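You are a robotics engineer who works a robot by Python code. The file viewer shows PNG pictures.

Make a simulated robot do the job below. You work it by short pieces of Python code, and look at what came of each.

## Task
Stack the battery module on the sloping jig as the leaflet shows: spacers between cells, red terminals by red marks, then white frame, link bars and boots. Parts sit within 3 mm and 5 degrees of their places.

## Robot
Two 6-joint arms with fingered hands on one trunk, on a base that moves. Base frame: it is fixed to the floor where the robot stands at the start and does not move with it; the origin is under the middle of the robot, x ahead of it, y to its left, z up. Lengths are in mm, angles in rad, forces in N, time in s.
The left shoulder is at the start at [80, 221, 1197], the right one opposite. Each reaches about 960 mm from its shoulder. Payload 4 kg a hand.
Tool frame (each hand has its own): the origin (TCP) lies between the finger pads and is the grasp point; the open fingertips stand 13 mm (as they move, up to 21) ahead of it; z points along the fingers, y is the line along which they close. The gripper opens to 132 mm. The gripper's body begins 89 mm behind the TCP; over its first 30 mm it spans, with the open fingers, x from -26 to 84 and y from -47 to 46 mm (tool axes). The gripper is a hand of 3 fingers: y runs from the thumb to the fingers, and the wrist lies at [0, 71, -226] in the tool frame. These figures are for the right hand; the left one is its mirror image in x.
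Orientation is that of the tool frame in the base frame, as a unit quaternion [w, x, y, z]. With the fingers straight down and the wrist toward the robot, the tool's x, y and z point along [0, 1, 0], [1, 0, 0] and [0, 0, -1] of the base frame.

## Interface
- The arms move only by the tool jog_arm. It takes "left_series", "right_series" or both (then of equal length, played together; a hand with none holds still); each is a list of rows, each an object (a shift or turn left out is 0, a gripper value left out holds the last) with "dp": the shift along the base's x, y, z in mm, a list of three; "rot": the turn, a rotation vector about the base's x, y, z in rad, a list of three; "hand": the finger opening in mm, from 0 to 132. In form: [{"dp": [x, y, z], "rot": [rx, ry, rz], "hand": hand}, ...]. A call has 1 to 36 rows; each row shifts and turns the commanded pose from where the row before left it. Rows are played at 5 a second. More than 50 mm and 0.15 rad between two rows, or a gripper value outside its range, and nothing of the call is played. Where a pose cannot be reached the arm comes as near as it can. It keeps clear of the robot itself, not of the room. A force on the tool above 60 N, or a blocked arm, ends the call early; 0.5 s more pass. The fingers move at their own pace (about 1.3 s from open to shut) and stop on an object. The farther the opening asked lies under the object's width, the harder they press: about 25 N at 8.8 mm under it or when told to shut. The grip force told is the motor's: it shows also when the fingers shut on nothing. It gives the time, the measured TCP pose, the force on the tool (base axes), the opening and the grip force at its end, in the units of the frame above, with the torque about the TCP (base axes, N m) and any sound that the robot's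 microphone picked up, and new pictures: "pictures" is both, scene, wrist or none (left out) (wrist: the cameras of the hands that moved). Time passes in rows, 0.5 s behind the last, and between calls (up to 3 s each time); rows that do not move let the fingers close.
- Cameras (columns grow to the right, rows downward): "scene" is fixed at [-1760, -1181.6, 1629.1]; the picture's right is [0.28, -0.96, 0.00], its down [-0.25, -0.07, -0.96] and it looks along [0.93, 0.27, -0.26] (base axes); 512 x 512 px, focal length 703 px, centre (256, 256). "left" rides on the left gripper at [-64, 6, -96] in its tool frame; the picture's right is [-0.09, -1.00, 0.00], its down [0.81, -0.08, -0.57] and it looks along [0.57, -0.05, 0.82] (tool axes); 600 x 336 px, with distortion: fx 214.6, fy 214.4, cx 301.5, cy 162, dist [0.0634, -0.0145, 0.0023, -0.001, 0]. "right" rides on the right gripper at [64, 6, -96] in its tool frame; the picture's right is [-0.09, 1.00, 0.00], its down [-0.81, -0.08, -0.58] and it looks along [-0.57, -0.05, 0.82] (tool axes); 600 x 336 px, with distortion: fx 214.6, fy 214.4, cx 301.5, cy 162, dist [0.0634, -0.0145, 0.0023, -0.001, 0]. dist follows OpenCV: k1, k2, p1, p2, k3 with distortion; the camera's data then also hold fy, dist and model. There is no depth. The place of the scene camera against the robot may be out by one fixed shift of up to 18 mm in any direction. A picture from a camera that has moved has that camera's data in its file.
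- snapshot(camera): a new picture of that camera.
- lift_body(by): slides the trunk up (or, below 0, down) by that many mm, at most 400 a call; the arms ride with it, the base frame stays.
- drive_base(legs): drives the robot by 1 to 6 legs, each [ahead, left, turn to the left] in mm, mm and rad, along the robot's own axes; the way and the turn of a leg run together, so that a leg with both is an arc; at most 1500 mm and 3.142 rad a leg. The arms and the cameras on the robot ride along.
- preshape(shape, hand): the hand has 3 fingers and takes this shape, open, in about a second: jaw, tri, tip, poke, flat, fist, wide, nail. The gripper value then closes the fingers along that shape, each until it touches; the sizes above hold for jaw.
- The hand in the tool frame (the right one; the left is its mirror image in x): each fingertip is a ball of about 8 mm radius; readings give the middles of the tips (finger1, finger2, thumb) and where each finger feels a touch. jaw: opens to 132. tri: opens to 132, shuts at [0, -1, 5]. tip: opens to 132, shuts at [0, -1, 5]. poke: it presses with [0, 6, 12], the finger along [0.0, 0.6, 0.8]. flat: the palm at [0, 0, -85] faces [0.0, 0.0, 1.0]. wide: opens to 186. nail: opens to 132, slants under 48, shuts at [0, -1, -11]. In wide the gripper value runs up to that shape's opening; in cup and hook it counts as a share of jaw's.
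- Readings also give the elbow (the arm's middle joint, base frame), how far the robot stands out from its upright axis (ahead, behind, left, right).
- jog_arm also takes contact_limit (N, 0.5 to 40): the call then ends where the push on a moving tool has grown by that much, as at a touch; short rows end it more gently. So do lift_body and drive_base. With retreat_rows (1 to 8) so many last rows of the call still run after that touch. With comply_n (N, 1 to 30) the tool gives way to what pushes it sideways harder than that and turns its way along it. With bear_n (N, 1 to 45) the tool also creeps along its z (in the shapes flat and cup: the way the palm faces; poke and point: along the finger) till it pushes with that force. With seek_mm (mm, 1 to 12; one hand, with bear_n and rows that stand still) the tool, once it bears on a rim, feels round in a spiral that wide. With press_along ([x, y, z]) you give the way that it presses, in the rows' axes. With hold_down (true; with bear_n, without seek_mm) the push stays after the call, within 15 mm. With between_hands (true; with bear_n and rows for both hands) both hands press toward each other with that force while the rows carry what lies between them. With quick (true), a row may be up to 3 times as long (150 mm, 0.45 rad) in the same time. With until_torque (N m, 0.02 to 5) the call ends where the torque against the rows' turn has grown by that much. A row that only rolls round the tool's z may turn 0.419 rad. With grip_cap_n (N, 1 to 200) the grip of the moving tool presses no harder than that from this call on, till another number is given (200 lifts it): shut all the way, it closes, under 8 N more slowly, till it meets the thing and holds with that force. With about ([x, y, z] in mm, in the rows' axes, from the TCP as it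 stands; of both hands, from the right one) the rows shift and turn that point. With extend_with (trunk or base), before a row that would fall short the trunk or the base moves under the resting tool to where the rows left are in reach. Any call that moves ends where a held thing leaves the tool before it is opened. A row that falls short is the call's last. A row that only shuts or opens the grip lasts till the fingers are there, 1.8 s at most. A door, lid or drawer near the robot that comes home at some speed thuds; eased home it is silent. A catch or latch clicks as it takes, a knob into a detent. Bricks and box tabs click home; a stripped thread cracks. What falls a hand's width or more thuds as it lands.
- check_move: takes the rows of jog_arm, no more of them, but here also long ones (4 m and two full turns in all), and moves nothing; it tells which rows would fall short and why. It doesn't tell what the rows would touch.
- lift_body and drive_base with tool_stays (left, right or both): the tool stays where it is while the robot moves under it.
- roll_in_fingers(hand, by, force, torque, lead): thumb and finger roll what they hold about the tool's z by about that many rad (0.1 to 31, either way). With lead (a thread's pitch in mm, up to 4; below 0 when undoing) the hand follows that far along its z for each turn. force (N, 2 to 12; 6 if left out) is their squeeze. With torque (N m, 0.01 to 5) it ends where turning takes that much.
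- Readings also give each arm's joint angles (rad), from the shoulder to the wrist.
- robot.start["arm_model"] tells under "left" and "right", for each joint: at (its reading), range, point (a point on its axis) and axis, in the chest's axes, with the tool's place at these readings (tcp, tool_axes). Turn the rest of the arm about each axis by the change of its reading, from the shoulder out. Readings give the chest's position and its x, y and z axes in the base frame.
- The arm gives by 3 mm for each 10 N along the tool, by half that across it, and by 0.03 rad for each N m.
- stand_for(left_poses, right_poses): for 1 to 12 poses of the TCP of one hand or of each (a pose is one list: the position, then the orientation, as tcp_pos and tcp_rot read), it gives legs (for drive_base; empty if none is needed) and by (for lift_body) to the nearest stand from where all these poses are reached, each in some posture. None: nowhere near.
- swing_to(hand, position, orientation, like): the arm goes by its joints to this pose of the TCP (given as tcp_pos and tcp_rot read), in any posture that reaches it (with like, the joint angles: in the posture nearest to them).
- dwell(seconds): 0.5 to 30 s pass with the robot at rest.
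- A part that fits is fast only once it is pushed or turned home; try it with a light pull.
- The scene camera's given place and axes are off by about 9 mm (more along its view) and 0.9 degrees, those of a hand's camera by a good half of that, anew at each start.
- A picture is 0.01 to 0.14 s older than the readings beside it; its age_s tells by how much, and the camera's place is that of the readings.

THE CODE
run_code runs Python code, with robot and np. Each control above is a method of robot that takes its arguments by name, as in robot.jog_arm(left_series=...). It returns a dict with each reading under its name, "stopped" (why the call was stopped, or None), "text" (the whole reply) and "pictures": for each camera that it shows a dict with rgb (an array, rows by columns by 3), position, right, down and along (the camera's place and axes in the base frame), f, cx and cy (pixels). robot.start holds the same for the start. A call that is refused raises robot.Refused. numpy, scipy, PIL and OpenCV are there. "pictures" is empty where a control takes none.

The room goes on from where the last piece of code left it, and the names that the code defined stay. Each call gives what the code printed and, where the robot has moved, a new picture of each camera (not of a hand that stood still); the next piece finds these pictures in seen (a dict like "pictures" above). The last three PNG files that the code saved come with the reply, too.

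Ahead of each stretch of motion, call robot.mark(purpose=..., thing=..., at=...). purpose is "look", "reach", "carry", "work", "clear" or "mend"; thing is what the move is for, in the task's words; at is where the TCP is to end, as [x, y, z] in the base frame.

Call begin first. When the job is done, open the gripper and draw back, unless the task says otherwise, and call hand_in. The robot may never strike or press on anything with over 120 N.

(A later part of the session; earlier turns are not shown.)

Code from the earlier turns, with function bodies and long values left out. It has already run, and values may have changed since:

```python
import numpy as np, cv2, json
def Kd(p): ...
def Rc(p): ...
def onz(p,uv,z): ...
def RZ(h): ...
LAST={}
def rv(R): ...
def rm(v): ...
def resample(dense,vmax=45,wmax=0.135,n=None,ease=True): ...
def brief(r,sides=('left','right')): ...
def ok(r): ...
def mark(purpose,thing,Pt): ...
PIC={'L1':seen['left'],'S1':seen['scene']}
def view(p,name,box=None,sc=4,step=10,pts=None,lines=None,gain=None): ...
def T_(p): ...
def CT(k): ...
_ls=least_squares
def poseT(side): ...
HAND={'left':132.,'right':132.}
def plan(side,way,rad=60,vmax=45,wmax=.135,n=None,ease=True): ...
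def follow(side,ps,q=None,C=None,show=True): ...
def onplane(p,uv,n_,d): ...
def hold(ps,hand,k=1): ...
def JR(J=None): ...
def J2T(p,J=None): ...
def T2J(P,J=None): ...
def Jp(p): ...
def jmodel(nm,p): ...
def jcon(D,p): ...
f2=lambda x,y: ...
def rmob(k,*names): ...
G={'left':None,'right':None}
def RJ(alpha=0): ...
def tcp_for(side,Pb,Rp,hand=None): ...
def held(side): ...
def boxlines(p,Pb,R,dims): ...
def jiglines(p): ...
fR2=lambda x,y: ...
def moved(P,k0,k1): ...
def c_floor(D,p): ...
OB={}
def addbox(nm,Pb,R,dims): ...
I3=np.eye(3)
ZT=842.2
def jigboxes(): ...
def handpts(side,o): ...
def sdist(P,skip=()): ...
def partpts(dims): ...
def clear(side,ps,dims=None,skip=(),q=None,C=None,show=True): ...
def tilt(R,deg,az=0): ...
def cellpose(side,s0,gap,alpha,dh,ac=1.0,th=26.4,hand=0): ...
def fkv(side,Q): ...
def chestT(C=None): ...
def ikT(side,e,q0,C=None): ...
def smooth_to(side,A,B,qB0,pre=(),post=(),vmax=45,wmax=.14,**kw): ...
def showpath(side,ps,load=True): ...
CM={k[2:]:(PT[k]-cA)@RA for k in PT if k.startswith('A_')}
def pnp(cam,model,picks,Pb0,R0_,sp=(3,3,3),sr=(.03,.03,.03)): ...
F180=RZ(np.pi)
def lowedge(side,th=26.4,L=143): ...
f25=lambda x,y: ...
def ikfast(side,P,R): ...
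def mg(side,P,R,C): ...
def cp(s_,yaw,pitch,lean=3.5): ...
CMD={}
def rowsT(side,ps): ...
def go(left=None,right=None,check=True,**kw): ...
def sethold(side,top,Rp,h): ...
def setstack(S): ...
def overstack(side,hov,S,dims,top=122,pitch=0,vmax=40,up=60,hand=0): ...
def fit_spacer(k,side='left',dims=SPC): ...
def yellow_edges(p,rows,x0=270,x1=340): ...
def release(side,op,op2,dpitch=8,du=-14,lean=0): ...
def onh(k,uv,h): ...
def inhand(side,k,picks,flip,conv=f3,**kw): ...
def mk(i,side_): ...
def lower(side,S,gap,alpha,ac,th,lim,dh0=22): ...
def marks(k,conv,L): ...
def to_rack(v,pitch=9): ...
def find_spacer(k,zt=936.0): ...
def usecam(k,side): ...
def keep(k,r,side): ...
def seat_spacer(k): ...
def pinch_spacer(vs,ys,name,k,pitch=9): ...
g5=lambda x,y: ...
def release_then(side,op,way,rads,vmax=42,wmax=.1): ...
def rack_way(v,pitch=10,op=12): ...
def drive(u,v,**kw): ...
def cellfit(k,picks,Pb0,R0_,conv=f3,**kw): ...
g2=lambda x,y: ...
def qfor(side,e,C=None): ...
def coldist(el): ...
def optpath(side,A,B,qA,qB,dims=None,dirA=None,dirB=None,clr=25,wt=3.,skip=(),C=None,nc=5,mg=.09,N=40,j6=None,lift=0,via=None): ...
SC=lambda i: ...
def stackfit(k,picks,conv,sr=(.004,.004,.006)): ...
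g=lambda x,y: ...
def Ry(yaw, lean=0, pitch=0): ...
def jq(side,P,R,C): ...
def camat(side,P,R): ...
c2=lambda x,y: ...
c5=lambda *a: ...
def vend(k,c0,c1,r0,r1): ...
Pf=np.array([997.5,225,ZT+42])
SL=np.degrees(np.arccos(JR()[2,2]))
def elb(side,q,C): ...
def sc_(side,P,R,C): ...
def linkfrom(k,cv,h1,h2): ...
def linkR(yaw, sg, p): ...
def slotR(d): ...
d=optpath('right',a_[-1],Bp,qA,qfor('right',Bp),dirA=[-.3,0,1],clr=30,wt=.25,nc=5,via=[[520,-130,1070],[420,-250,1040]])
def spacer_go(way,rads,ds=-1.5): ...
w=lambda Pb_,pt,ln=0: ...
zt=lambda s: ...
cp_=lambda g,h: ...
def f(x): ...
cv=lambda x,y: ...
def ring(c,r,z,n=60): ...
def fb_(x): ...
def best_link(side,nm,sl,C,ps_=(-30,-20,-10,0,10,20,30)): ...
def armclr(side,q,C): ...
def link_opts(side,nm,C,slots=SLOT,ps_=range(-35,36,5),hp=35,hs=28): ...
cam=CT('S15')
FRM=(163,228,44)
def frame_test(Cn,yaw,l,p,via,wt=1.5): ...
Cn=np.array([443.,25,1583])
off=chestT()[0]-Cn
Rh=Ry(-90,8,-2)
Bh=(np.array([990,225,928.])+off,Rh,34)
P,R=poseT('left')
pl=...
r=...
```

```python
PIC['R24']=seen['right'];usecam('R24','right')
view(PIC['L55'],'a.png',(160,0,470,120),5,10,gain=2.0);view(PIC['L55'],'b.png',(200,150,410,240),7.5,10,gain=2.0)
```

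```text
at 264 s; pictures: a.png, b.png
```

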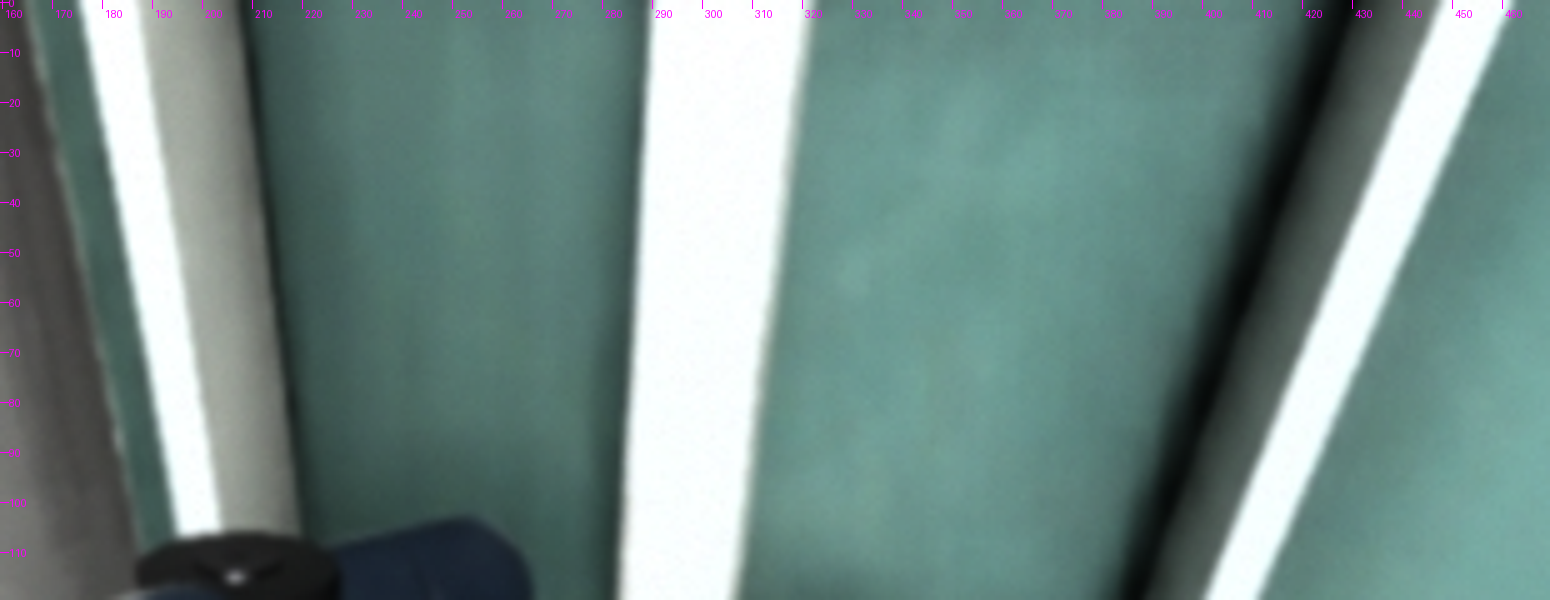

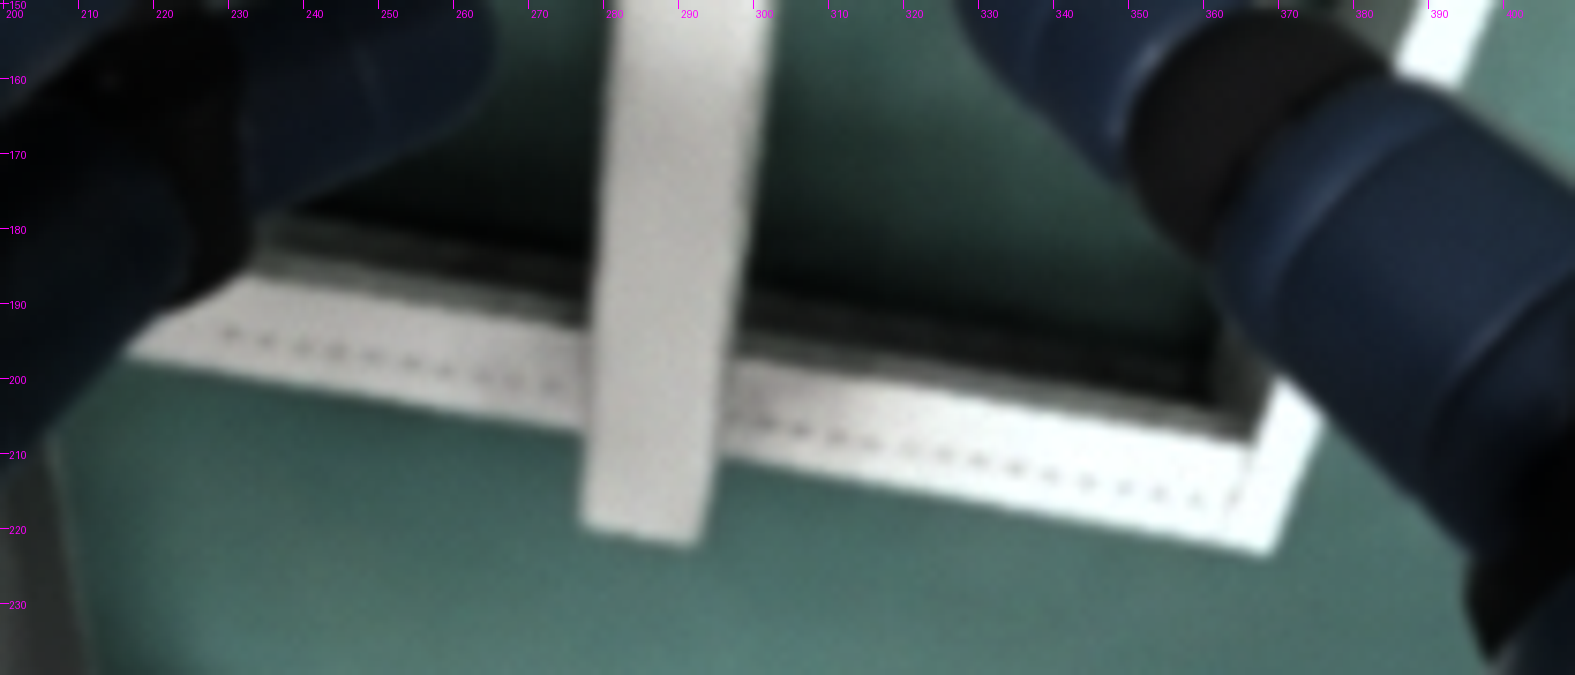

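```python
def flines(d):
    W,L,H,tw,le,te,bw,bl,Hb=d;w=W/2;l=L/2
    S={}
    for sx,n in((1,'F'),(-1,'N')):
        S[n+'out']=([sx*w,-l,H],[sx*w,l,H]);S[n+'in']=([sx*(w-tw),-l,H],[sx*(w-tw),l,H]);S[n+'foot']=([sx*(w-tw),-l,0],[sx*(w-tw),l,0]);S[n+'bar']=([sx*bw/2,-bl/2,Hb],[sx*bw/2,bl/2,Hb])
    for sy,n in((1,'L'),(-1,'R')):
        S[n+'out']=([-w,sy*l,H],[w,sy*l,H]);S[n+'in']=([-w,sy*(l-le),H],[w,sy*(l-le),H]);S[n+'dash']=([-w,sy*(l-te),H],[w,sy*(l-te),H]);S[n+'foot']=([-w,sy*l,0],[w,sy*l,0]);S[n+'bar']=([-bw/2,sy*bl/2,Hb],[bw/2,sy*bl/2,Hb]);S[n+'barfoot']=([-bw/2,sy*bl/2,H],[bw/2,sy*bl/2,H])
    return {k:np.array(v,float) for k,v in S.items()}
def undist(cam,uv):
    K,d=Kd(cam);return cv2.undistortPoints(np.array([[uv]],float),K,d)[0,0]
def lres(cam,Pb,Rp,S,obs):
    Rcam=Rc(cam);o=np.array(cam['position']);out=[]
    for nm,n in obs:
        A,B=(Pb+S[nm]@Rp.T-o)@Rcam;N=np.cross(A,B);out.append((N[0]*n[0]+N[1]*n[1]+N[2])/np.hypot(N[0],N[1])*214)
    return np.array(out)
def mkobs(k,L): return [(nm,undist(PIC[k],cv_(*p))) for cv_,items in L for nms,p in items for nm in nms.split('+')]
ca=lambda x,y:(x/5+159.5,y/5-.5);cb=lambda x,y:(x/7.5+199.5,y/7.5+149.5);c32=lambda x,y:(x/7+259.5,y/7+169.5)
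O55=mkobs('L55',[(ca,[('Fout',(88,50)),('Fout',(172,500)),('Fin',(147,50)),('Fin',(217,500)),('Ffoot',(246,50)),('Ffoot',(299,500)),('Fbar',(646,50)),('Fbar',(619,550)),('Nbar',(806,50)),('Nbar',(745,550)),('Nin',(1420,50)),('Nin',(1222,550)),('Nout',(1485,50)),('Nout',(1274,550)),('Nfoot',(1328,50)),('Nfoot',(1160,550))]),
 (cb,[('Fbar+Lbar',(579,526)),('Nbar+Lbar',(697,548)),('Nout+Lout',(1271,558)),('Nin+Lin',(1254,446)),('Lout',(150,358)),('Lin',(260,277)),('Lin',(760,360)),('Lout',(740,459)),('Ldash',(232,335)),('Ldash',(770,424)),('Ldash',(1195,500))])])
O32=mkobs('L32',[(c32,[('Rfoot',(238,157)),('Rfoot',(1000,390)),('Fout+Rout',(190,236)),('Nout+Rout',(1013,513)),('Fout+Lout',(135,793)),('Nout+Lout',(717,1046)),('Fin+Rin',(218,312)),('Nin+Rin',(962,568)),('Fin+Lin',(163,769)),('Nin+Lin',(710,997)),('Fbar+Rbar',(524,443)),('Nbar+Rbar',(606,469)),('Fbar+Lbar',(367,972)),('Nbar+Lbar',(427,999)),('Rbarfoot',(533,378)),('Rbarfoot',(612,400))])])
def f(x):
    S=flines(x[:9]);Pb=np.array([x[9],x[10],ZT]);Rp=RZ(x[11]);e=x[12:18];g=x[18:21]
    return np.r_[lres(CT('L55'),Pb+[0,0,g[2]],Rp@rm([g[0],g[1],0]),S,O55)/.4,lres(CT('L32'),Pb+e[:3],rm(e[3:])@Rp,S,O32)/.5,e[:3]/1.5,e[3:]/.004,g[:2]/.003,g[2]/1.3]
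r_=_ls(f,[163,228,27.5,7,19,8,15,216,44,997.5,225,0]+[0]*9,loss='huber');print(r_.x[:12].round(2),np.degrees(r_.x[11]),r_.x[12:].round(3));print(r_.fun.round(1))
Cv=np.linalg.inv(r_.jac.T@r_.jac);print(np.sqrt(np.diag(Cv))[:12].round(2));FD=r_.x[:9];PF=np.array([*r_.x[9:11],ZT+r_.x[20]]);yF=np.degrees(r_.x[11])
```

```text
[164.79 222.48  27.3    6.97  18.75   7.66  16.48 215.4   46.43 996.65 221.08   0.  ] 0.20028987624651645 [-0.66  1.02  1.54  0.    0.   -0.    0.   -0.   -0.15]
[ 1.3  0.7 -1.5 -0.3  0.7  0.6  0.1 -0.3 -2.  -2.4 -0.5  0.2  0.9  0.9  4.  -0.7 -0.8  0.2  2.6 -0.4 -0.9 -0.9 -0.4 -0.4  1.9  0.3 -0.1  0.7  0.2
  0.2 -0.4 -0.3  1.8  0.2  0.7  6.2 -0.3  0.3  0.5 -0.1 -0.9 -0.9  0.1 -0.9 -0.1 -0.1  0.3  0.2  0.6 -0.9  0.1  1.   0.8 -0.1 -0.6  0.  -0.8 -3.7
 -2.6 -0.4  0.7  1.   0.7  0.4 -0.2  0.5 -0.7 -0.1]
[1.   1.5  0.53 0.21 0.46 0.5  0.49 1.62 0.64 0.14 0.98 0.  ]
at 264 s; pictures: none, as the robot has not moved
```

```python
CMD.pop('left',None);Rg=RZ(np.radians(yF))@Ry(-90,4,-2);Pg=PF+[0,0,37]-Rg@[0,0,4.4]
pl=plan('left',[(Pg+[0,0,22],Rg,32),(Pg,Rg,32)],10,13,.08);pl=hold(hold(pl,32),0);print(Pg);_=clear('left',pl,skip=('frame',))
mark('reach','white frame',pl[-1][0])
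r=go(left=pl,contact_limit=10,pictures='wrist');keep('L56',r,'left');view(PIC['L56'],'a.png',(130,0,510,280),4,10,gain=1.6);print(LAST['left_fingertips'])
```

```text
[996.35 221.23 883.43]
left rows 7 worst margin (np.float64(0.05), 0) maxerr 0.0 q end [-0.04  0.59  0.    0.54  0.05 -1.76  0.02] elbow [ 758.  239. 1293.] min elbow z 1257
h20:wall ARM7 m0.05 | h10:wall ARM-4 m0.10 | h5:wall ARM-9 m0.16 | h5:wall ARM-9 m0.22 | h5:wall ARM-9 m0.25 | h5:wall ARM-9 m0.25 | h-8:bar ARM-9 m0.25
left T [996.2 222.1 883.8] z [0.073, -0.038, -0.997] y [0.997, 0.004, 0.073] F [ 0.5  0.2 -0.7] open 12.4 grip 25.1 q [-0.04  0.56  0.    0.6   0.05 -1.78  0.02] touch [[-12.4, 6.8, 5.0], [11.5, 7.6, 4.7], [0.4, -9.5, 3.1]]
t 268.1 base [366.4, -242.6, -0.65] chest [367.5, -249.6, 1582.4] stopped None
  >> left joints allow a turn about the tool's z of: [2.967, -2.967]
  >> stops so far: 1
  err left [-0.1  0.9  0.4] [-0.19 -0.17 -0.13]
[[-12.4, 12.1, 5.4], [11.7, 12.5, 5.8], [-0.1, -15.0, 2.2]]
at 268 s; pictures: scene, left, a.png
```

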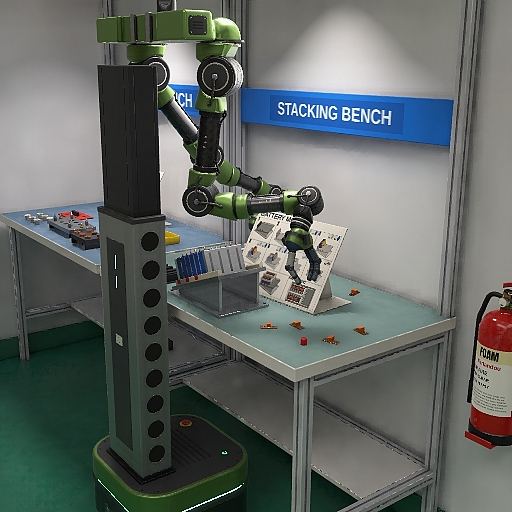

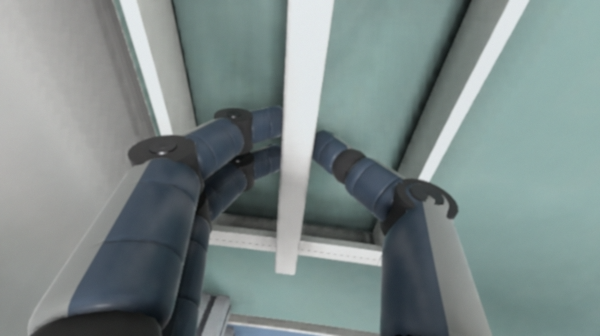

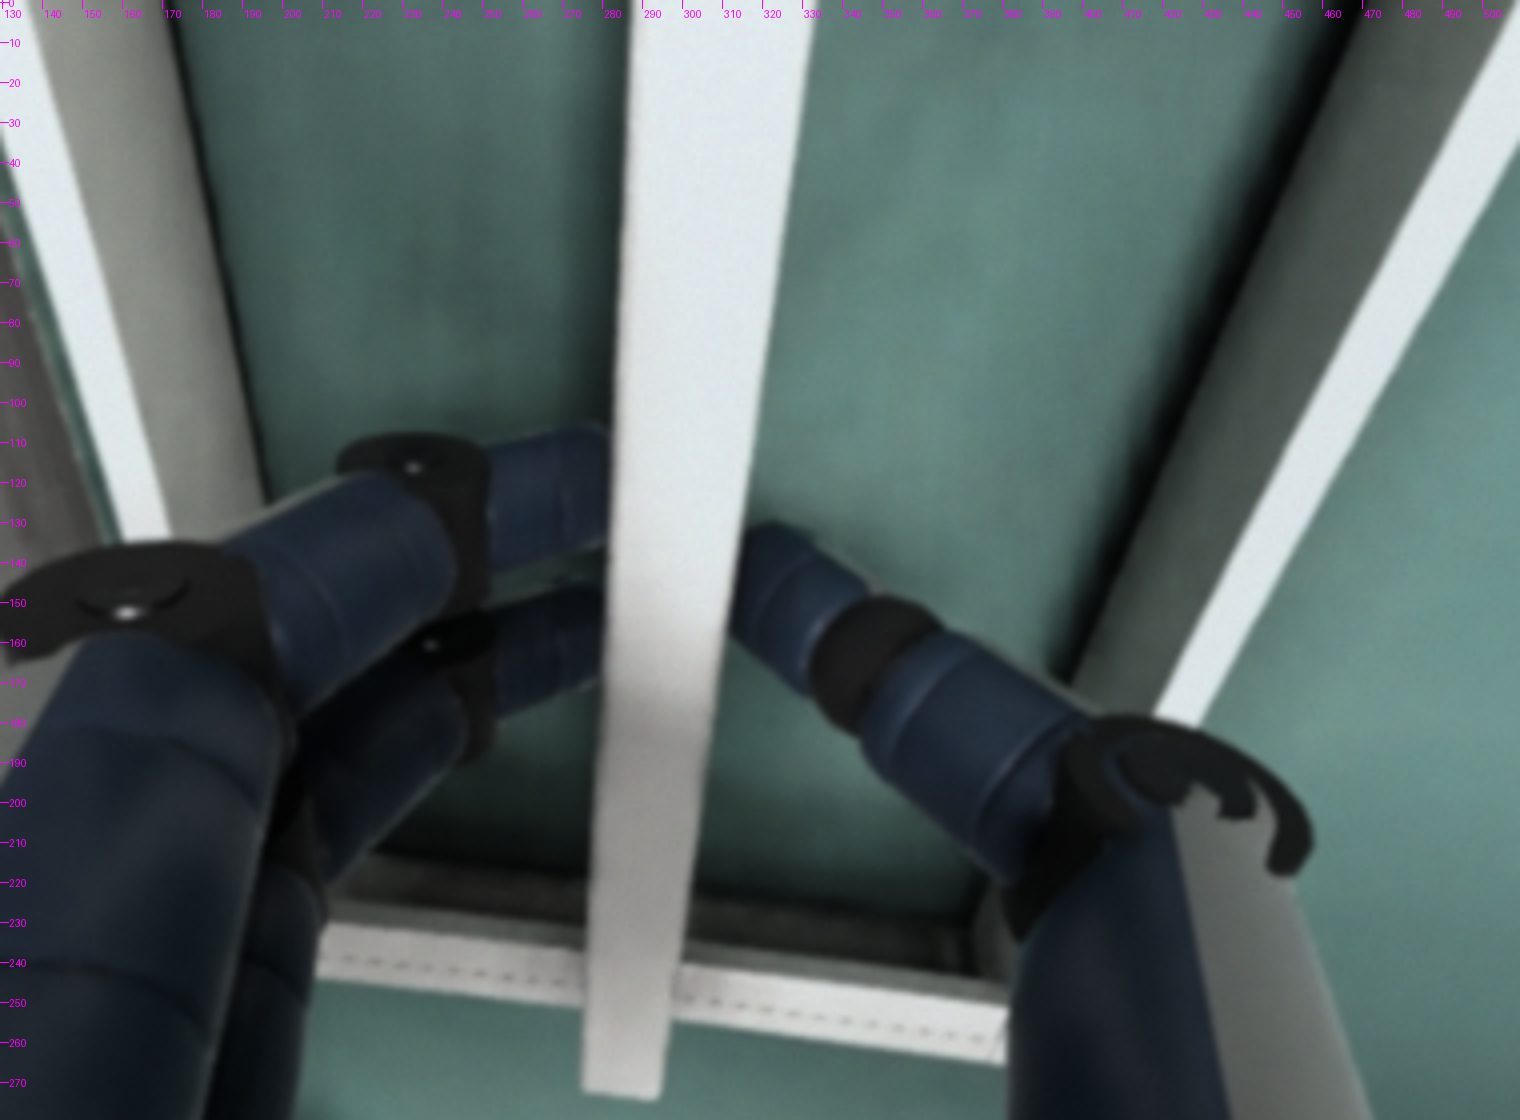

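```python
c56=lambda x,y:(x/4+129.5,y/4-.5)
P56=[('Fout',(11,200)),('Fout',(112,510)),('Fin',(36,40)),('Fin',(162,500)),('Ffoot',(175,40)),('Ffoot',(260,480)),('Fbar',(630,40)),('Fbar',(609,600)),('Nbar',(810,40)),('Nbar',(747,500)),('Nin',(1494,40)),('Nin',(1162,690)),('Nout',(1500,178)),('Nout',(1210,705)),('Nfoot',(1340,40)),('Nfoot',(1080,665)),('Fbar+Lbar',(581,1092)),('Nbar+Lbar',(660,1101)),('Lin',(340,923)),('Lin',(990,1005)),('Lout',(330,978)),('Lout',(990,1065)),('Ldash',(355,959)),('Ldash',(950,1036))]
O56=mkobs('L56',[(c56,P56)])
def f2_(x):
    S=flines(x[:9]);Pb=np.array([x[9],x[10],ZT]);Rp=RZ(x[11]);e=x[21:27]
    return np.r_[f(x[:21]),lres(CT('L56'),Pb+e[:3],Rp@rm(e[3:]),S,O56)/.4,e[:3]/1.5,e[3:]/.006]
r_=_ls(f2_,np.r_[r_.x[:21],np.zeros(6)],loss='huber');print(r_.x[:12].round(2),r_.x[12:].round(3));print(r_.fun[-32:].round(1))
Cv=np.linalg.inv(r_.jac.T@r_.jac);print(np.sqrt(np.diag(Cv))[:12].round(2));FD=r_.x[:9]
Pb=np.array([*r_.x[9:11],ZT])+r_.x[21:24];Rp=RZ(r_.x[11])@rm(r_.x[24:27]);P,R=poseT('left');G['left']=(R.T@(Pb-P),R.T@Rp);print(G['left'][0])
OB.pop('frame');OB.pop('bar')
RF=JR()@np.diag([1.,-1,1]);RF=np.c_[JR()[:,0],-JR()[:,1],JR()[:,2]];print(np.linalg.det(RF),np.linalg.det(JR()))
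def framepose(ac,s,h,R_=None): return tcp_for('left',J2T([ac,s,h]),RF if R_ is None else R_,0)
B=framepose(.8,102.3,90+18)
pl=smooth_to('left',(P+[-2,0,12],R,0),B,qfor('left',B),dims=FRM,dirA=[-.7,0,1],dirB=-JR()[:,2],clr=22,wt=1.5,nc=6,via=[[850,235,935],[690,200,990],[600,100,1065]],vmax=38,wmax=.1,mg=.08)
showpath('left',pl);fo=follow('left',pl,None,None,True)
b,Am=G['left'];x=b+np.array([[i*82.5,j*111,0] for i in np.linspace(-1,1,9) for j in np.linspace(-1,1,11)])@Am.T
print([(int((d:=sdist(e[0]+x@e[1].T))[0].min()),d[1][d[0].argmin()]) for e in pl])
```

```text
[165.78 222.65  27.05   7.42  18.69   7.58  15.88 215.69  46.36 996.73 221.27   0.  ] [-0.77  1.25  1.44  0.    0.   -0.    0.    0.   -0.29 -1.51  0.32  1.    0.    0.    0.  ]
[ 4.2  0.5 -0.3 -0.8 -0.4  1.3 -0.  -2.8  0.6 -1.  -0.1  1.2 -0.4  0.1  3.4 -1.2 -1.7 -0.4  0.5  0.1  0.2 -0.3  1.6 -0.8  0.9 -0.8 -1.   0.2  0.7
  0.2  0.4  0.1]
[0.8  1.42 0.34 0.17 0.38 0.4  0.2  1.58 0.46 0.13 0.89 0.  ]
[ 0.86 -3.56 39.74]
1.0 -1.0
993,222,895 t0; 988,221,901 t2; 980,219,906 t3; 968,217,911 t5; 952,215,916 t6; 931,214,921 t7; 904,217,926 t7; 871,225,930 t7; 836,234,934 t7; 800,240,939 t6; 765,238,949 t6; 733,230,964 t6; 704,217,983 t6; 680,201,1005 t6; 661,180,1028 t6; 643,155,1048 t5; 627,129,1065 t5; 613,105,1075 t5; 601,81,1080 t6; 592,57,1080 t8; 585,35,1077 t10; 581,17,1070 t13; 580,4,1061 t16; 580,0,1052 t19; 580,-1,1048 t21
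left rows 25 worst margin (np.float64(0.08), 15) maxerr 0.0 q end [-0.95 -0.51  0.    2.26  0.74 -1.79  0.98] elbow [ 433.  367. 1236.] min elbow z 1206
[(13, 'table'), (16, 'table'), (16, 'wall'), (19, 'wall'), (26, 'table'), (28, 'leafstand'), (33, 'leafstand'), (37, 'table'), (41, 'table'), (46, 'table'), (27, 'rack'), (34, 'rack'), (48, 'leaflet'), (32, 'stack'), (24, 'stack'), (20, 'studs'), (23, 'studs'), (27, 'studs'), (27, 'studs'), (24, 'studs'), (19, 'studs'), (17, 'studs'), (10, 'studs'), (5, 'studs'), (3, 'studs')]
at 268 s; pictures: none, as the robot has not moved
```

```python
B=framepose(.8,102.3,90+21)
pl=smooth_to('left',(P+[-2,0,12],R,0),B,qfor('left',B),dims=FRM,dirA=[-.7,0,1],dirB=-JR()[:,2],clr=24,wt=1.5,nc=6,via=[[850,235,935],[690,200,990],[600,100,1065]],vmax=40,wmax=.1,mg=.08)
print([(int((d:=sdist(e[0]+x@e[1].T))[0].min())) for e in pl])
mark('carry','white frame',pl[-1][0])
r=go(left=pl,pictures='wrist');keep('L57',r,'left');view(PIC['L57'],'a.png',(110,0,530,280),3.7,10);print(LAST['left_fingertips'],LAST['left_moment'])
```

```text
[13, 17, 14, 16, 22, 28, 33, 38, 44, 51, 29, 39, 50, 22, 22, 23, 28, 29, 26, 22, 20, 13, 8, 6]
left T [ 578.7    0.5 1052. ] z [0.075, -0.378, -0.923] y [0.997, 0.032, 0.068] F [ 0.2 -0.4 -1.9] open 11.9 grip 25.4 q [-0.96 -0.5   0.    2.27  0.74 -1.8   0.99] touch [[-11.5, 6.7, 5.0], [11.2, 7.0, 4.6], [-0.3, -8.5, 4.4]]
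t 274.3 base [366.5, -242.7, -0.65] chest [364.8, -248.1, 1583.8] stopped None
  >> left joints allow a turn about the tool's z of: [0.524, -1.571]
  >> stops so far: 1
  err left [-1.3  0.6  0.5] [ 0.51  0.11 -0.02]
[[-12.4, 12.1, 5.4], [11.7, 12.5, 5.8], [-0.1, -15.0, 2.2]] [0.02, -0.01, -0.02]
at 274 s; pictures: scene, left, a.png
```

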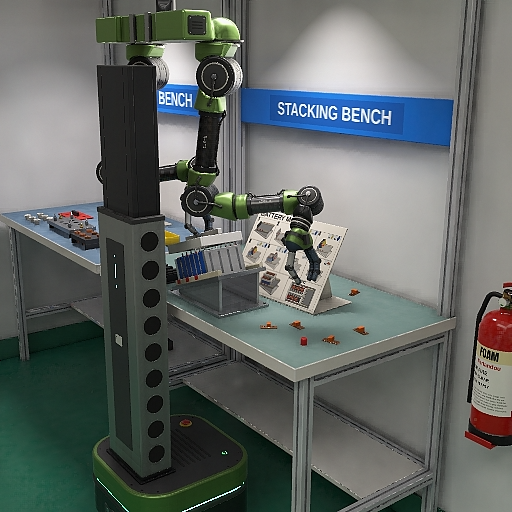

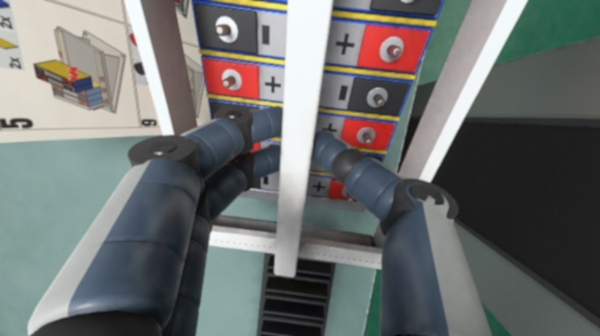

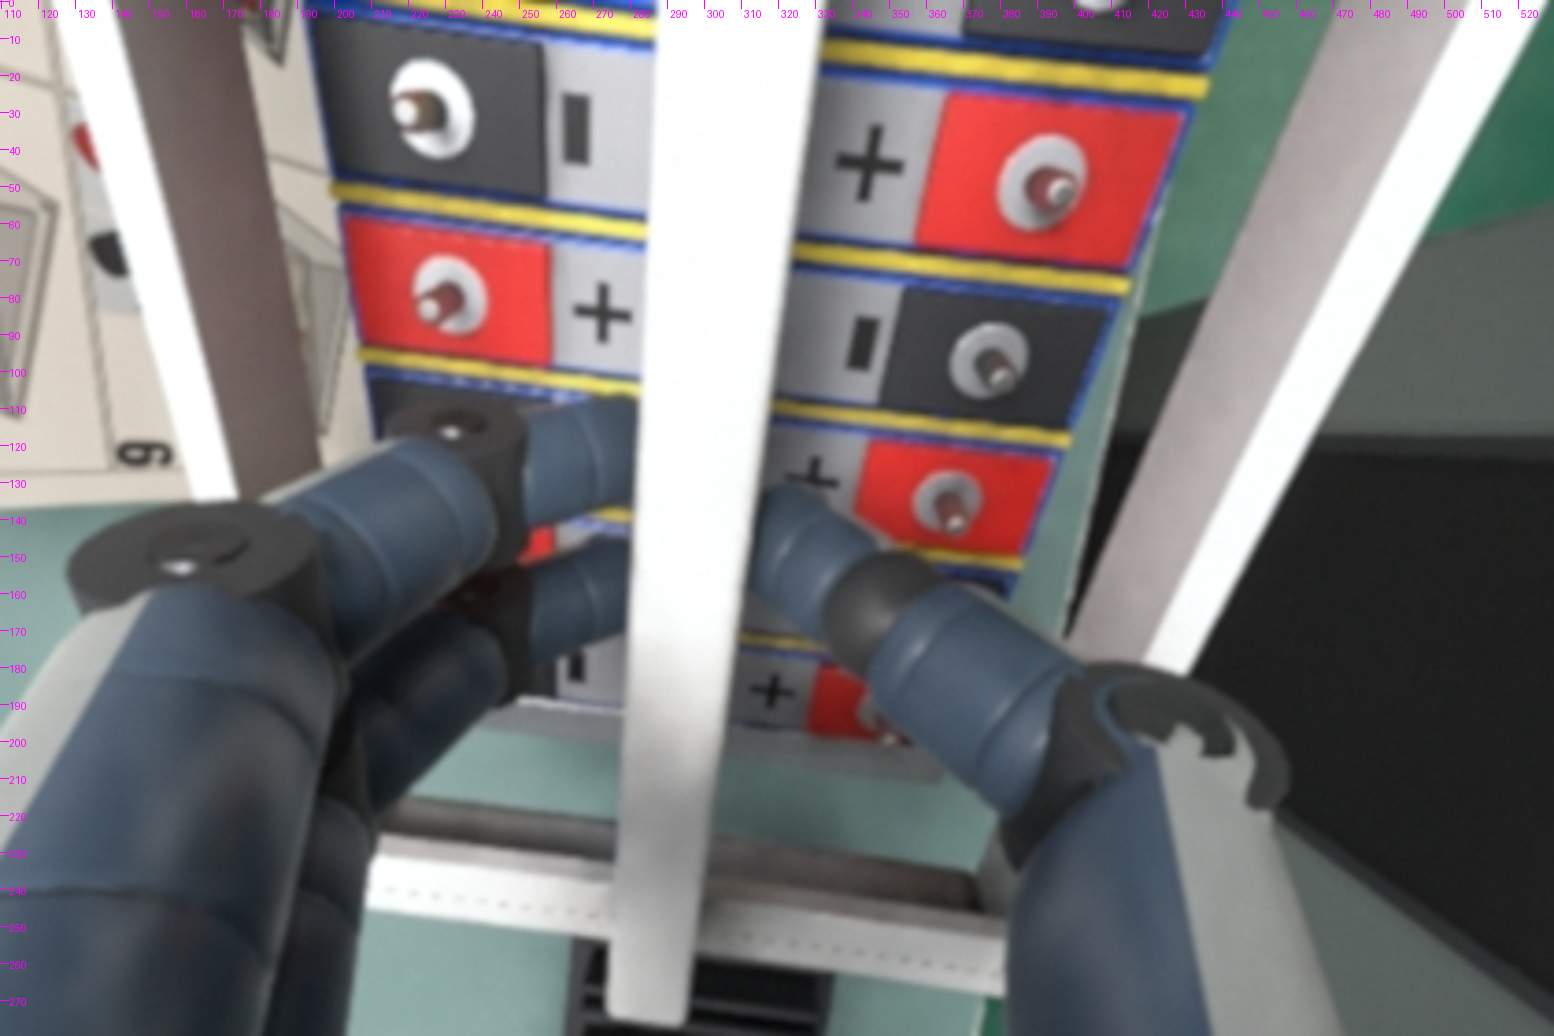

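```python
cv=lambda x,y:(x/3.7+109.5,y/3.7-.5)
_fl=flines
def flines(d):
    S=_fl(d);W,L,H,tw,le,te=d[:6];S['Lifoot']=np.array([[-W/2,L/2-te,0],[W/2,L/2-te,0]]);return S
def fit_frame(k,items,sp=2.,sr=.04):
    O=mkobs(k,[(cv,items)]);Pb0,R0_=held('left');S=flines(FD);piv=np.array([0,0,37.]);c0=Pb0+R0_@piv
    def get(x): R=R0_@rm(x[3:]);return c0+R0_@x[:3]-R@piv,R
    r=_ls(lambda x:np.r_[lres(CT(k),*get(x),S,O)/.4,x[:3]/[sp,1,1],x[3:]/sr],np.zeros(6),loss='huber');print('frame shift',r.x[:3].round(2),np.degrees(r.x[3:]).round(2),r.fun[:-6].round(1))
    Pb,Rp=get(r.x);P,R=poseT('left');G['left']=(R.T@(Pb-P),R.T@Rp)
def stackpose(k,picks,conv):
    model={}
    for nm in picks:
        i=int(nm[0]);x=CM[nm[1:]]@(F180 if i%2 else I3);model[nm]=np.array([x[0],x[1]-SC(i),x[2]-90])
    return pnp(CT(k),model,{a_:conv(*u) for a_,u in picks.items()},J2T([.5,0,90]),RJ(),sp=(5,5,4),sr=(.008,.008,.008))
fit_frame('L57',[('Fout',(66,40)),('Fout',(188,480)),('Fin',(124,40)),('Fin',(232,480)),('Fbar',(655,40)),('Fbar',(632,560)),('Nbar',(822,40)),('Nbar',(760,470)),('Nin',(1449,40)),('Nin',(1155,640)),('Nout',(1525,40)),('Nout',(1197,655)),('Fbar+Lbar',(606,1018)),('Nbar+Lbar',(686,1027)),('Lin',(390,856)),('Lin',(990,936)),('Lout',(380,910)),('Lout',(990,993)),('Ldash',(400,891)),('Ldash',(962,968))])
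PS,RS=stackpose('L57',{'5pb':(432,108),'5minus':(576,129),'5plus':(869,163),'5pr':(1042,182),'4pr':(450,295),'4plus':(603,314),'4minus':(863,343),'4pb':(989,360),'3pr':(947,502),'1plus':(773,691)},cv)
def rel(X): return (np.array(X)-PS)@RS*[1,-1,1]
Pb,Rp=held('left');W,L,H,tw,le,te=FD[:6]
print('inner corners',[rel(Pb+Rp@[i*(W/2-tw),j*(L/2-te),0]).round(1).tolist() for j in(1,-1) for i in(1,-1)]);print(np.degrees(rv(RS.T@Rp)),np.degrees(rv(RJ().T@RS)),T2J(PS))
n_=RS[:,2];print('plate edge',[rel(onplane(CT('L57'),cv(*p),n_,PS@n_)).round(1) for p in((510,731),(935,781),(946,768))],'spacer ends',[rel(onplane(CT('L57'),cv(*p),n_,PS@n_)).round(1) for p in((330,190),(1208,88),(1130,287),(357,353))])
n_=Rp[:,2];print('inner foot',[((onplane(CT('L57'),cv(*p),n_,Pb@n_)-Pb)@Rp).round(1) for p in((390,796),(600,821),(720,838),(970,871),(240,40),(318,450),(1312,40),(1072,620))])
```

```text
frame shift [ 0.03 -1.02 -0.44] [1.36 0.78 0.06] [-1.4  0.1 -0.4  1.   1.3  0.1 -0.7  0.6 -0.1 -0.1 -0.4  0.4  0.5 -1.8 -1.2 -0.5 -0.2  0.9  0.4  1.1 -0.  -0.1]
pnp shift [ 0.18 -0.57  0.49] rot deg [-0.33 -0.01  0.09] rms px 0.21
inner corners [[72.9, -2.5, 23.0], [-78.1, -1.9, 25.3], [73.5, 204.9, 15.3], [-77.5, 205.4, 17.6]]
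[2.12 0.89 0.18] [-0.33 -0.01  0.09] [ 0.68  0.52 90.49]
plate edge [array([46.3,  1.6, -0. ]), array([-71.2,   2.6,  -0. ]), array([-72.8,   7.9,  -0. ])] spacer ends [array([ 73.4, 131.8,  -0. ]), array([-74. , 161.6,  -0. ]), array([-73.9, 131.6,  -0. ]), array([ 73.3, 102.3,  -0. ])]
inner foot [array([ 72.7, 104.2,   0. ]), array([ 19.3, 103.8,   0. ]), array([-11.4, 104.2,   0. ]), array([-74. , 103.4,  -0. ]), array([ 76.8, -51.9,  -0. ]), array([76.6, 12.2,  0. ]), array([-74.8, -65.7,   0. ]), array([-74.9,  28.7,   0. ])]
at 274 s; pictures: none, as the robot has not moved
```

```python
CMD.pop('left',None);RT_=RJ()@rm(rv(RJ().T@RS)*.6)
fp=lambda h,ac=-.4,s=101.6:tcp_for('left',PS+RS@[ac,-s,h],RT_,0)
ps=plan('left',[fp(9),fp(-27)],4,4,.02,ease=False);_=follow('left',ps,None,None,True)
mark('carry','white frame',ps[-1][0])
r=go(left=ps,contact_limit=6,comply_n=2,pictures='wrist');keep('L58',r,'left');Pb,Rp=held('left');print(rel(Pb),LAST['left_moment'])
view(PIC['L58'],'a.png',(110,0,530,280),3.7,10)
```

```text
left rows 12 worst margin (np.float64(0.22), 0) maxerr 0.0 q end [-0.98 -0.49  0.    2.12  0.73 -1.65  0.9 ] elbow [ 437.  364. 1235.] min elbow z 1235
left T [ 580.1  -13.3 1011.6] z [0.091, -0.418, -0.904] y [0.996, 0.037, 0.083] F [ 0.1  1.2 -1.3] open 12.3 grip 24.7 q [-0.98 -0.5   0.    2.14  0.73 -1.66  0.89] touch [[-12.5, 6.5, 5.1], [10.4, 7.2, 5.2], [-0.6, -9.3, 3.0]]
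t 277.4 base [366.5, -242.6, -0.65] chest [364.8, -248.2, 1583.7] stopped stopped in row 12 (left hand): the force on the tool changed by as much as was asked; the commanded pose now lies on the row's line, as far along as the tool got
  >> left joints allow a turn about the tool's z of: [4.189, -1.571]
  >> stops so far: 1
  >> stopped in row 12 (left hand): the force on the tool changed by as much as was asked; the commanded pose now lies on the row's line, as far along as the tool got
[  0.08 100.79 -22.69] [0.0, -0.04, 0.01]
at 277 s; pictures: scene, left, a.png
```

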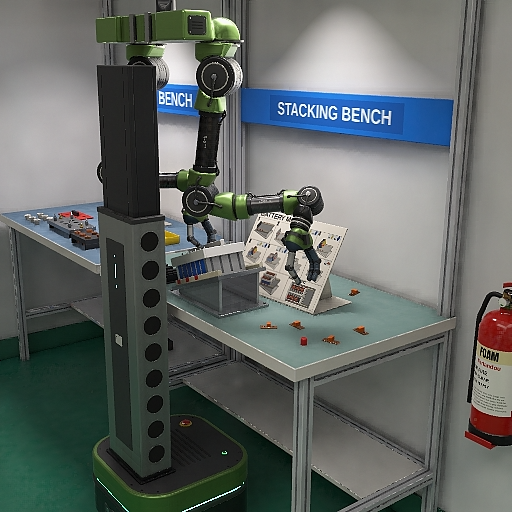

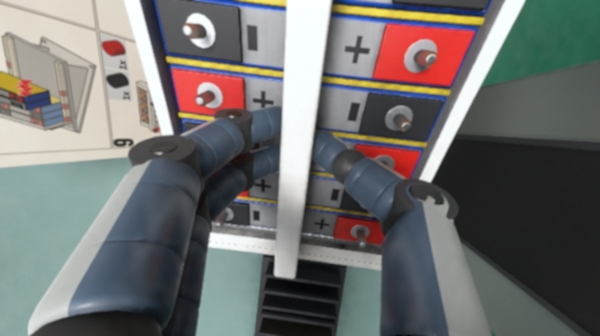

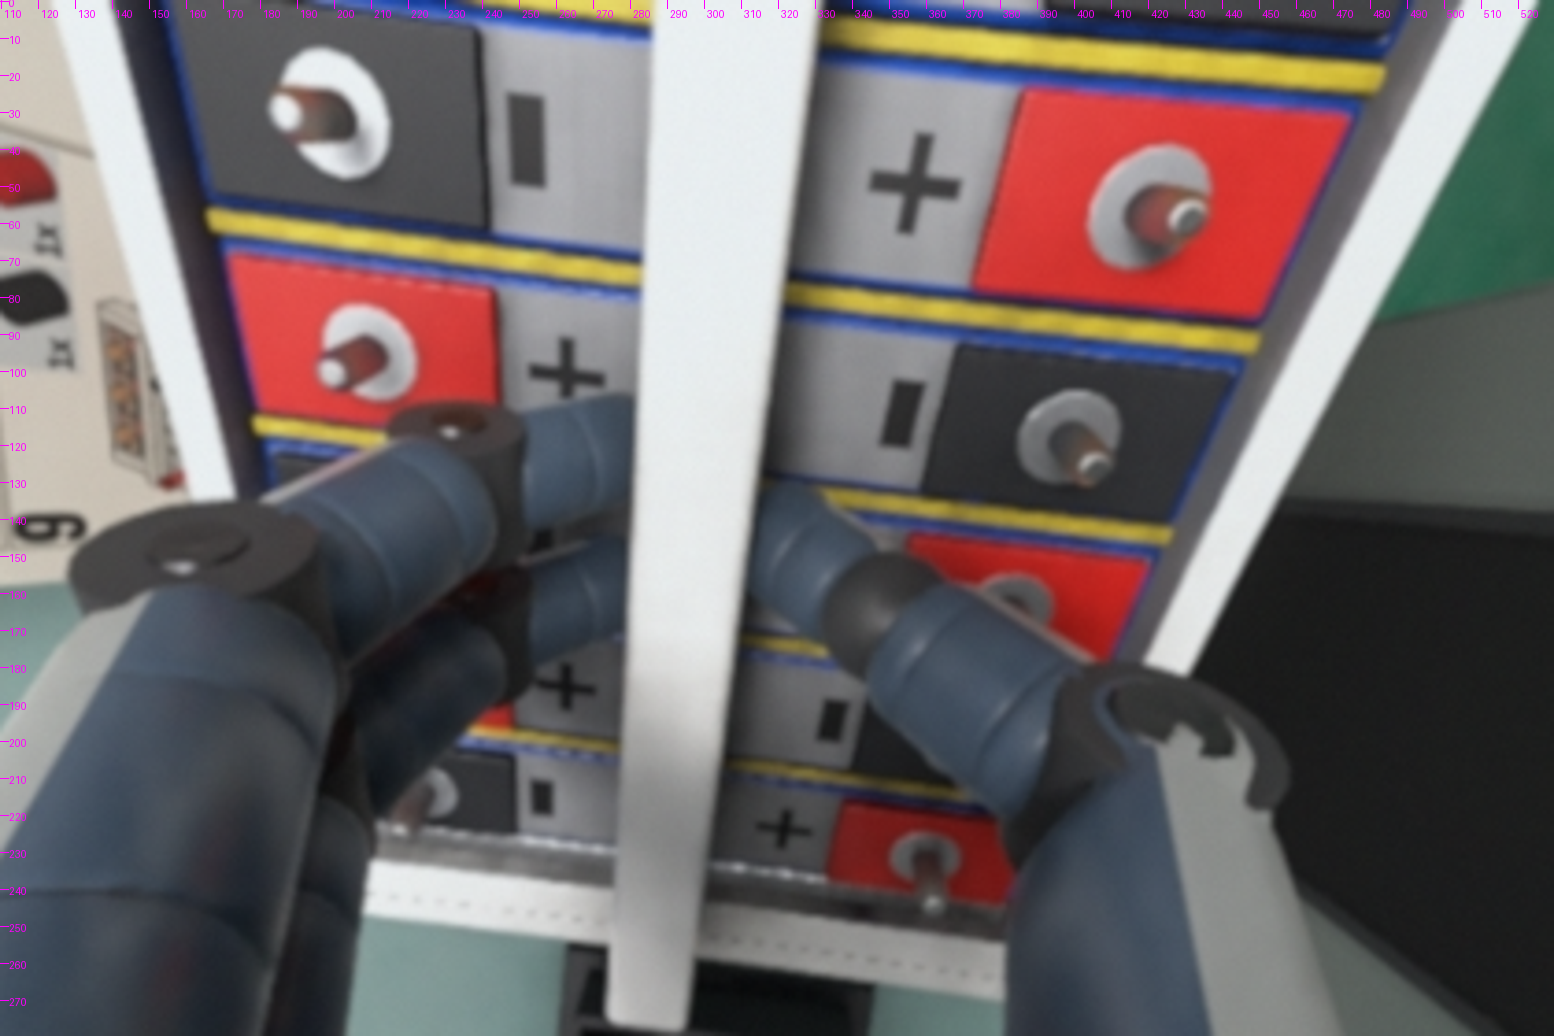

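```python
fit_frame('L58',[('Fout',(65,40)),('Fout',(186,480)),('Fin',(122,40)),('Fin',(230,480)),('Fbar',(652,40)),('Fbar',(630,560)),('Nbar',(818,40)),('Nbar',(757,470)),('Nin',(1443,40)),('Nin',(1150,640)),('Nout',(1520,40)),('Nout',(1198,655)),('Fbar+Lbar',(606,1024)),('Nbar+Lbar',(684,1032)),('Lin',(390,861)),('Lin',(990,941)),('Lout',(380,916)),('Lout',(990,998)),('Ldash',(400,896)),('Ldash',(962,973))])
PS,RS=stackpose('L58',{'5pb':(333,113),'5minus':(527,140),'5plus':(915,184),'5pr':(1149,206),'4pr':(369,352),'4plus':(567,377),'4minus':(902,414),'4pb':(1070,437),'2plus':(566,688),'2minus':(833,721),'1minus':(542,797),'1plus':(784,829),'1pr':(926,856)},cv)
Pb,Rp=held('left')
print('top corners',[rel(Pb+Rp@[i*(W/2-tw),j*(L/2-te),H]).round(1).tolist() for j in(1,-1) for i in(1,-1)]);print(np.degrees(rv(RS.T@Rp)),np.degrees(rv(RJ().T@RS)),T2J(PS))
```

```text
frame shift [0.27 0.27 0.18] [0.44 0.04 0.12] [-1.6 -0.1 -0.1  0.8  0.9  0.  -0.8  1.   0.2  2.8 -0.9 -0.1 -0.3 -2.  -0.5 -0.3 -0.3  0.6 -0.   1.2  0.1 -0.2]
pnp shift [ 0.19 -0.07 -0.63] rot deg [-0.64 -0.12 -0.  ] rms px 0.27
top corners [[76.0, -2.9, 5.8], [-75.0, -2.9, 5.8], [75.9, 204.6, 4.4], [-75.1, 204.6, 4.5]]
[ 0.38  0.03 -0.02] [-0.64 -0.12 -0.  ] [ 0.67 -0.03 89.37]
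at 277 s; pictures: none, as the robot has not moved
```

```python
mark('reach','link bar',poseT('right')[0])
r=robot.preshape(shape='tip',hand='right');brief(r,['right']);print(r['right_fingertips'],r['right_opening']);HAND['right']=float(r['right_opening']);CMD.pop('right',None)
s_r=robot.snapshot(camera='right');keep('R25',s_r,'right');view(PIC['R25'],'a.png',None,2.6,20)
```

```text
right T [ 650.4 -456.5  998.9] z [0.045, -0.232, -0.972] y [0.999, 0.009, 0.044] F [ 0.  -0.2  0.8] open 131.5 grip 0.0 q [ 0.84 -0.27  0.    1.97 -0.67 -1.96 -0.93] touch None
t 278.2 base [366.4, -242.7, -0.65] chest [364.9, -247.9, 1583.8] stopped None
  >> stops so far: 1
[[11.3, 72.3, 5.3], [-12.4, 72.7, 5.4], [-0.3, -73.4, 5.6]] 131.5
at 278 s; pictures: scene, right, a.png
```

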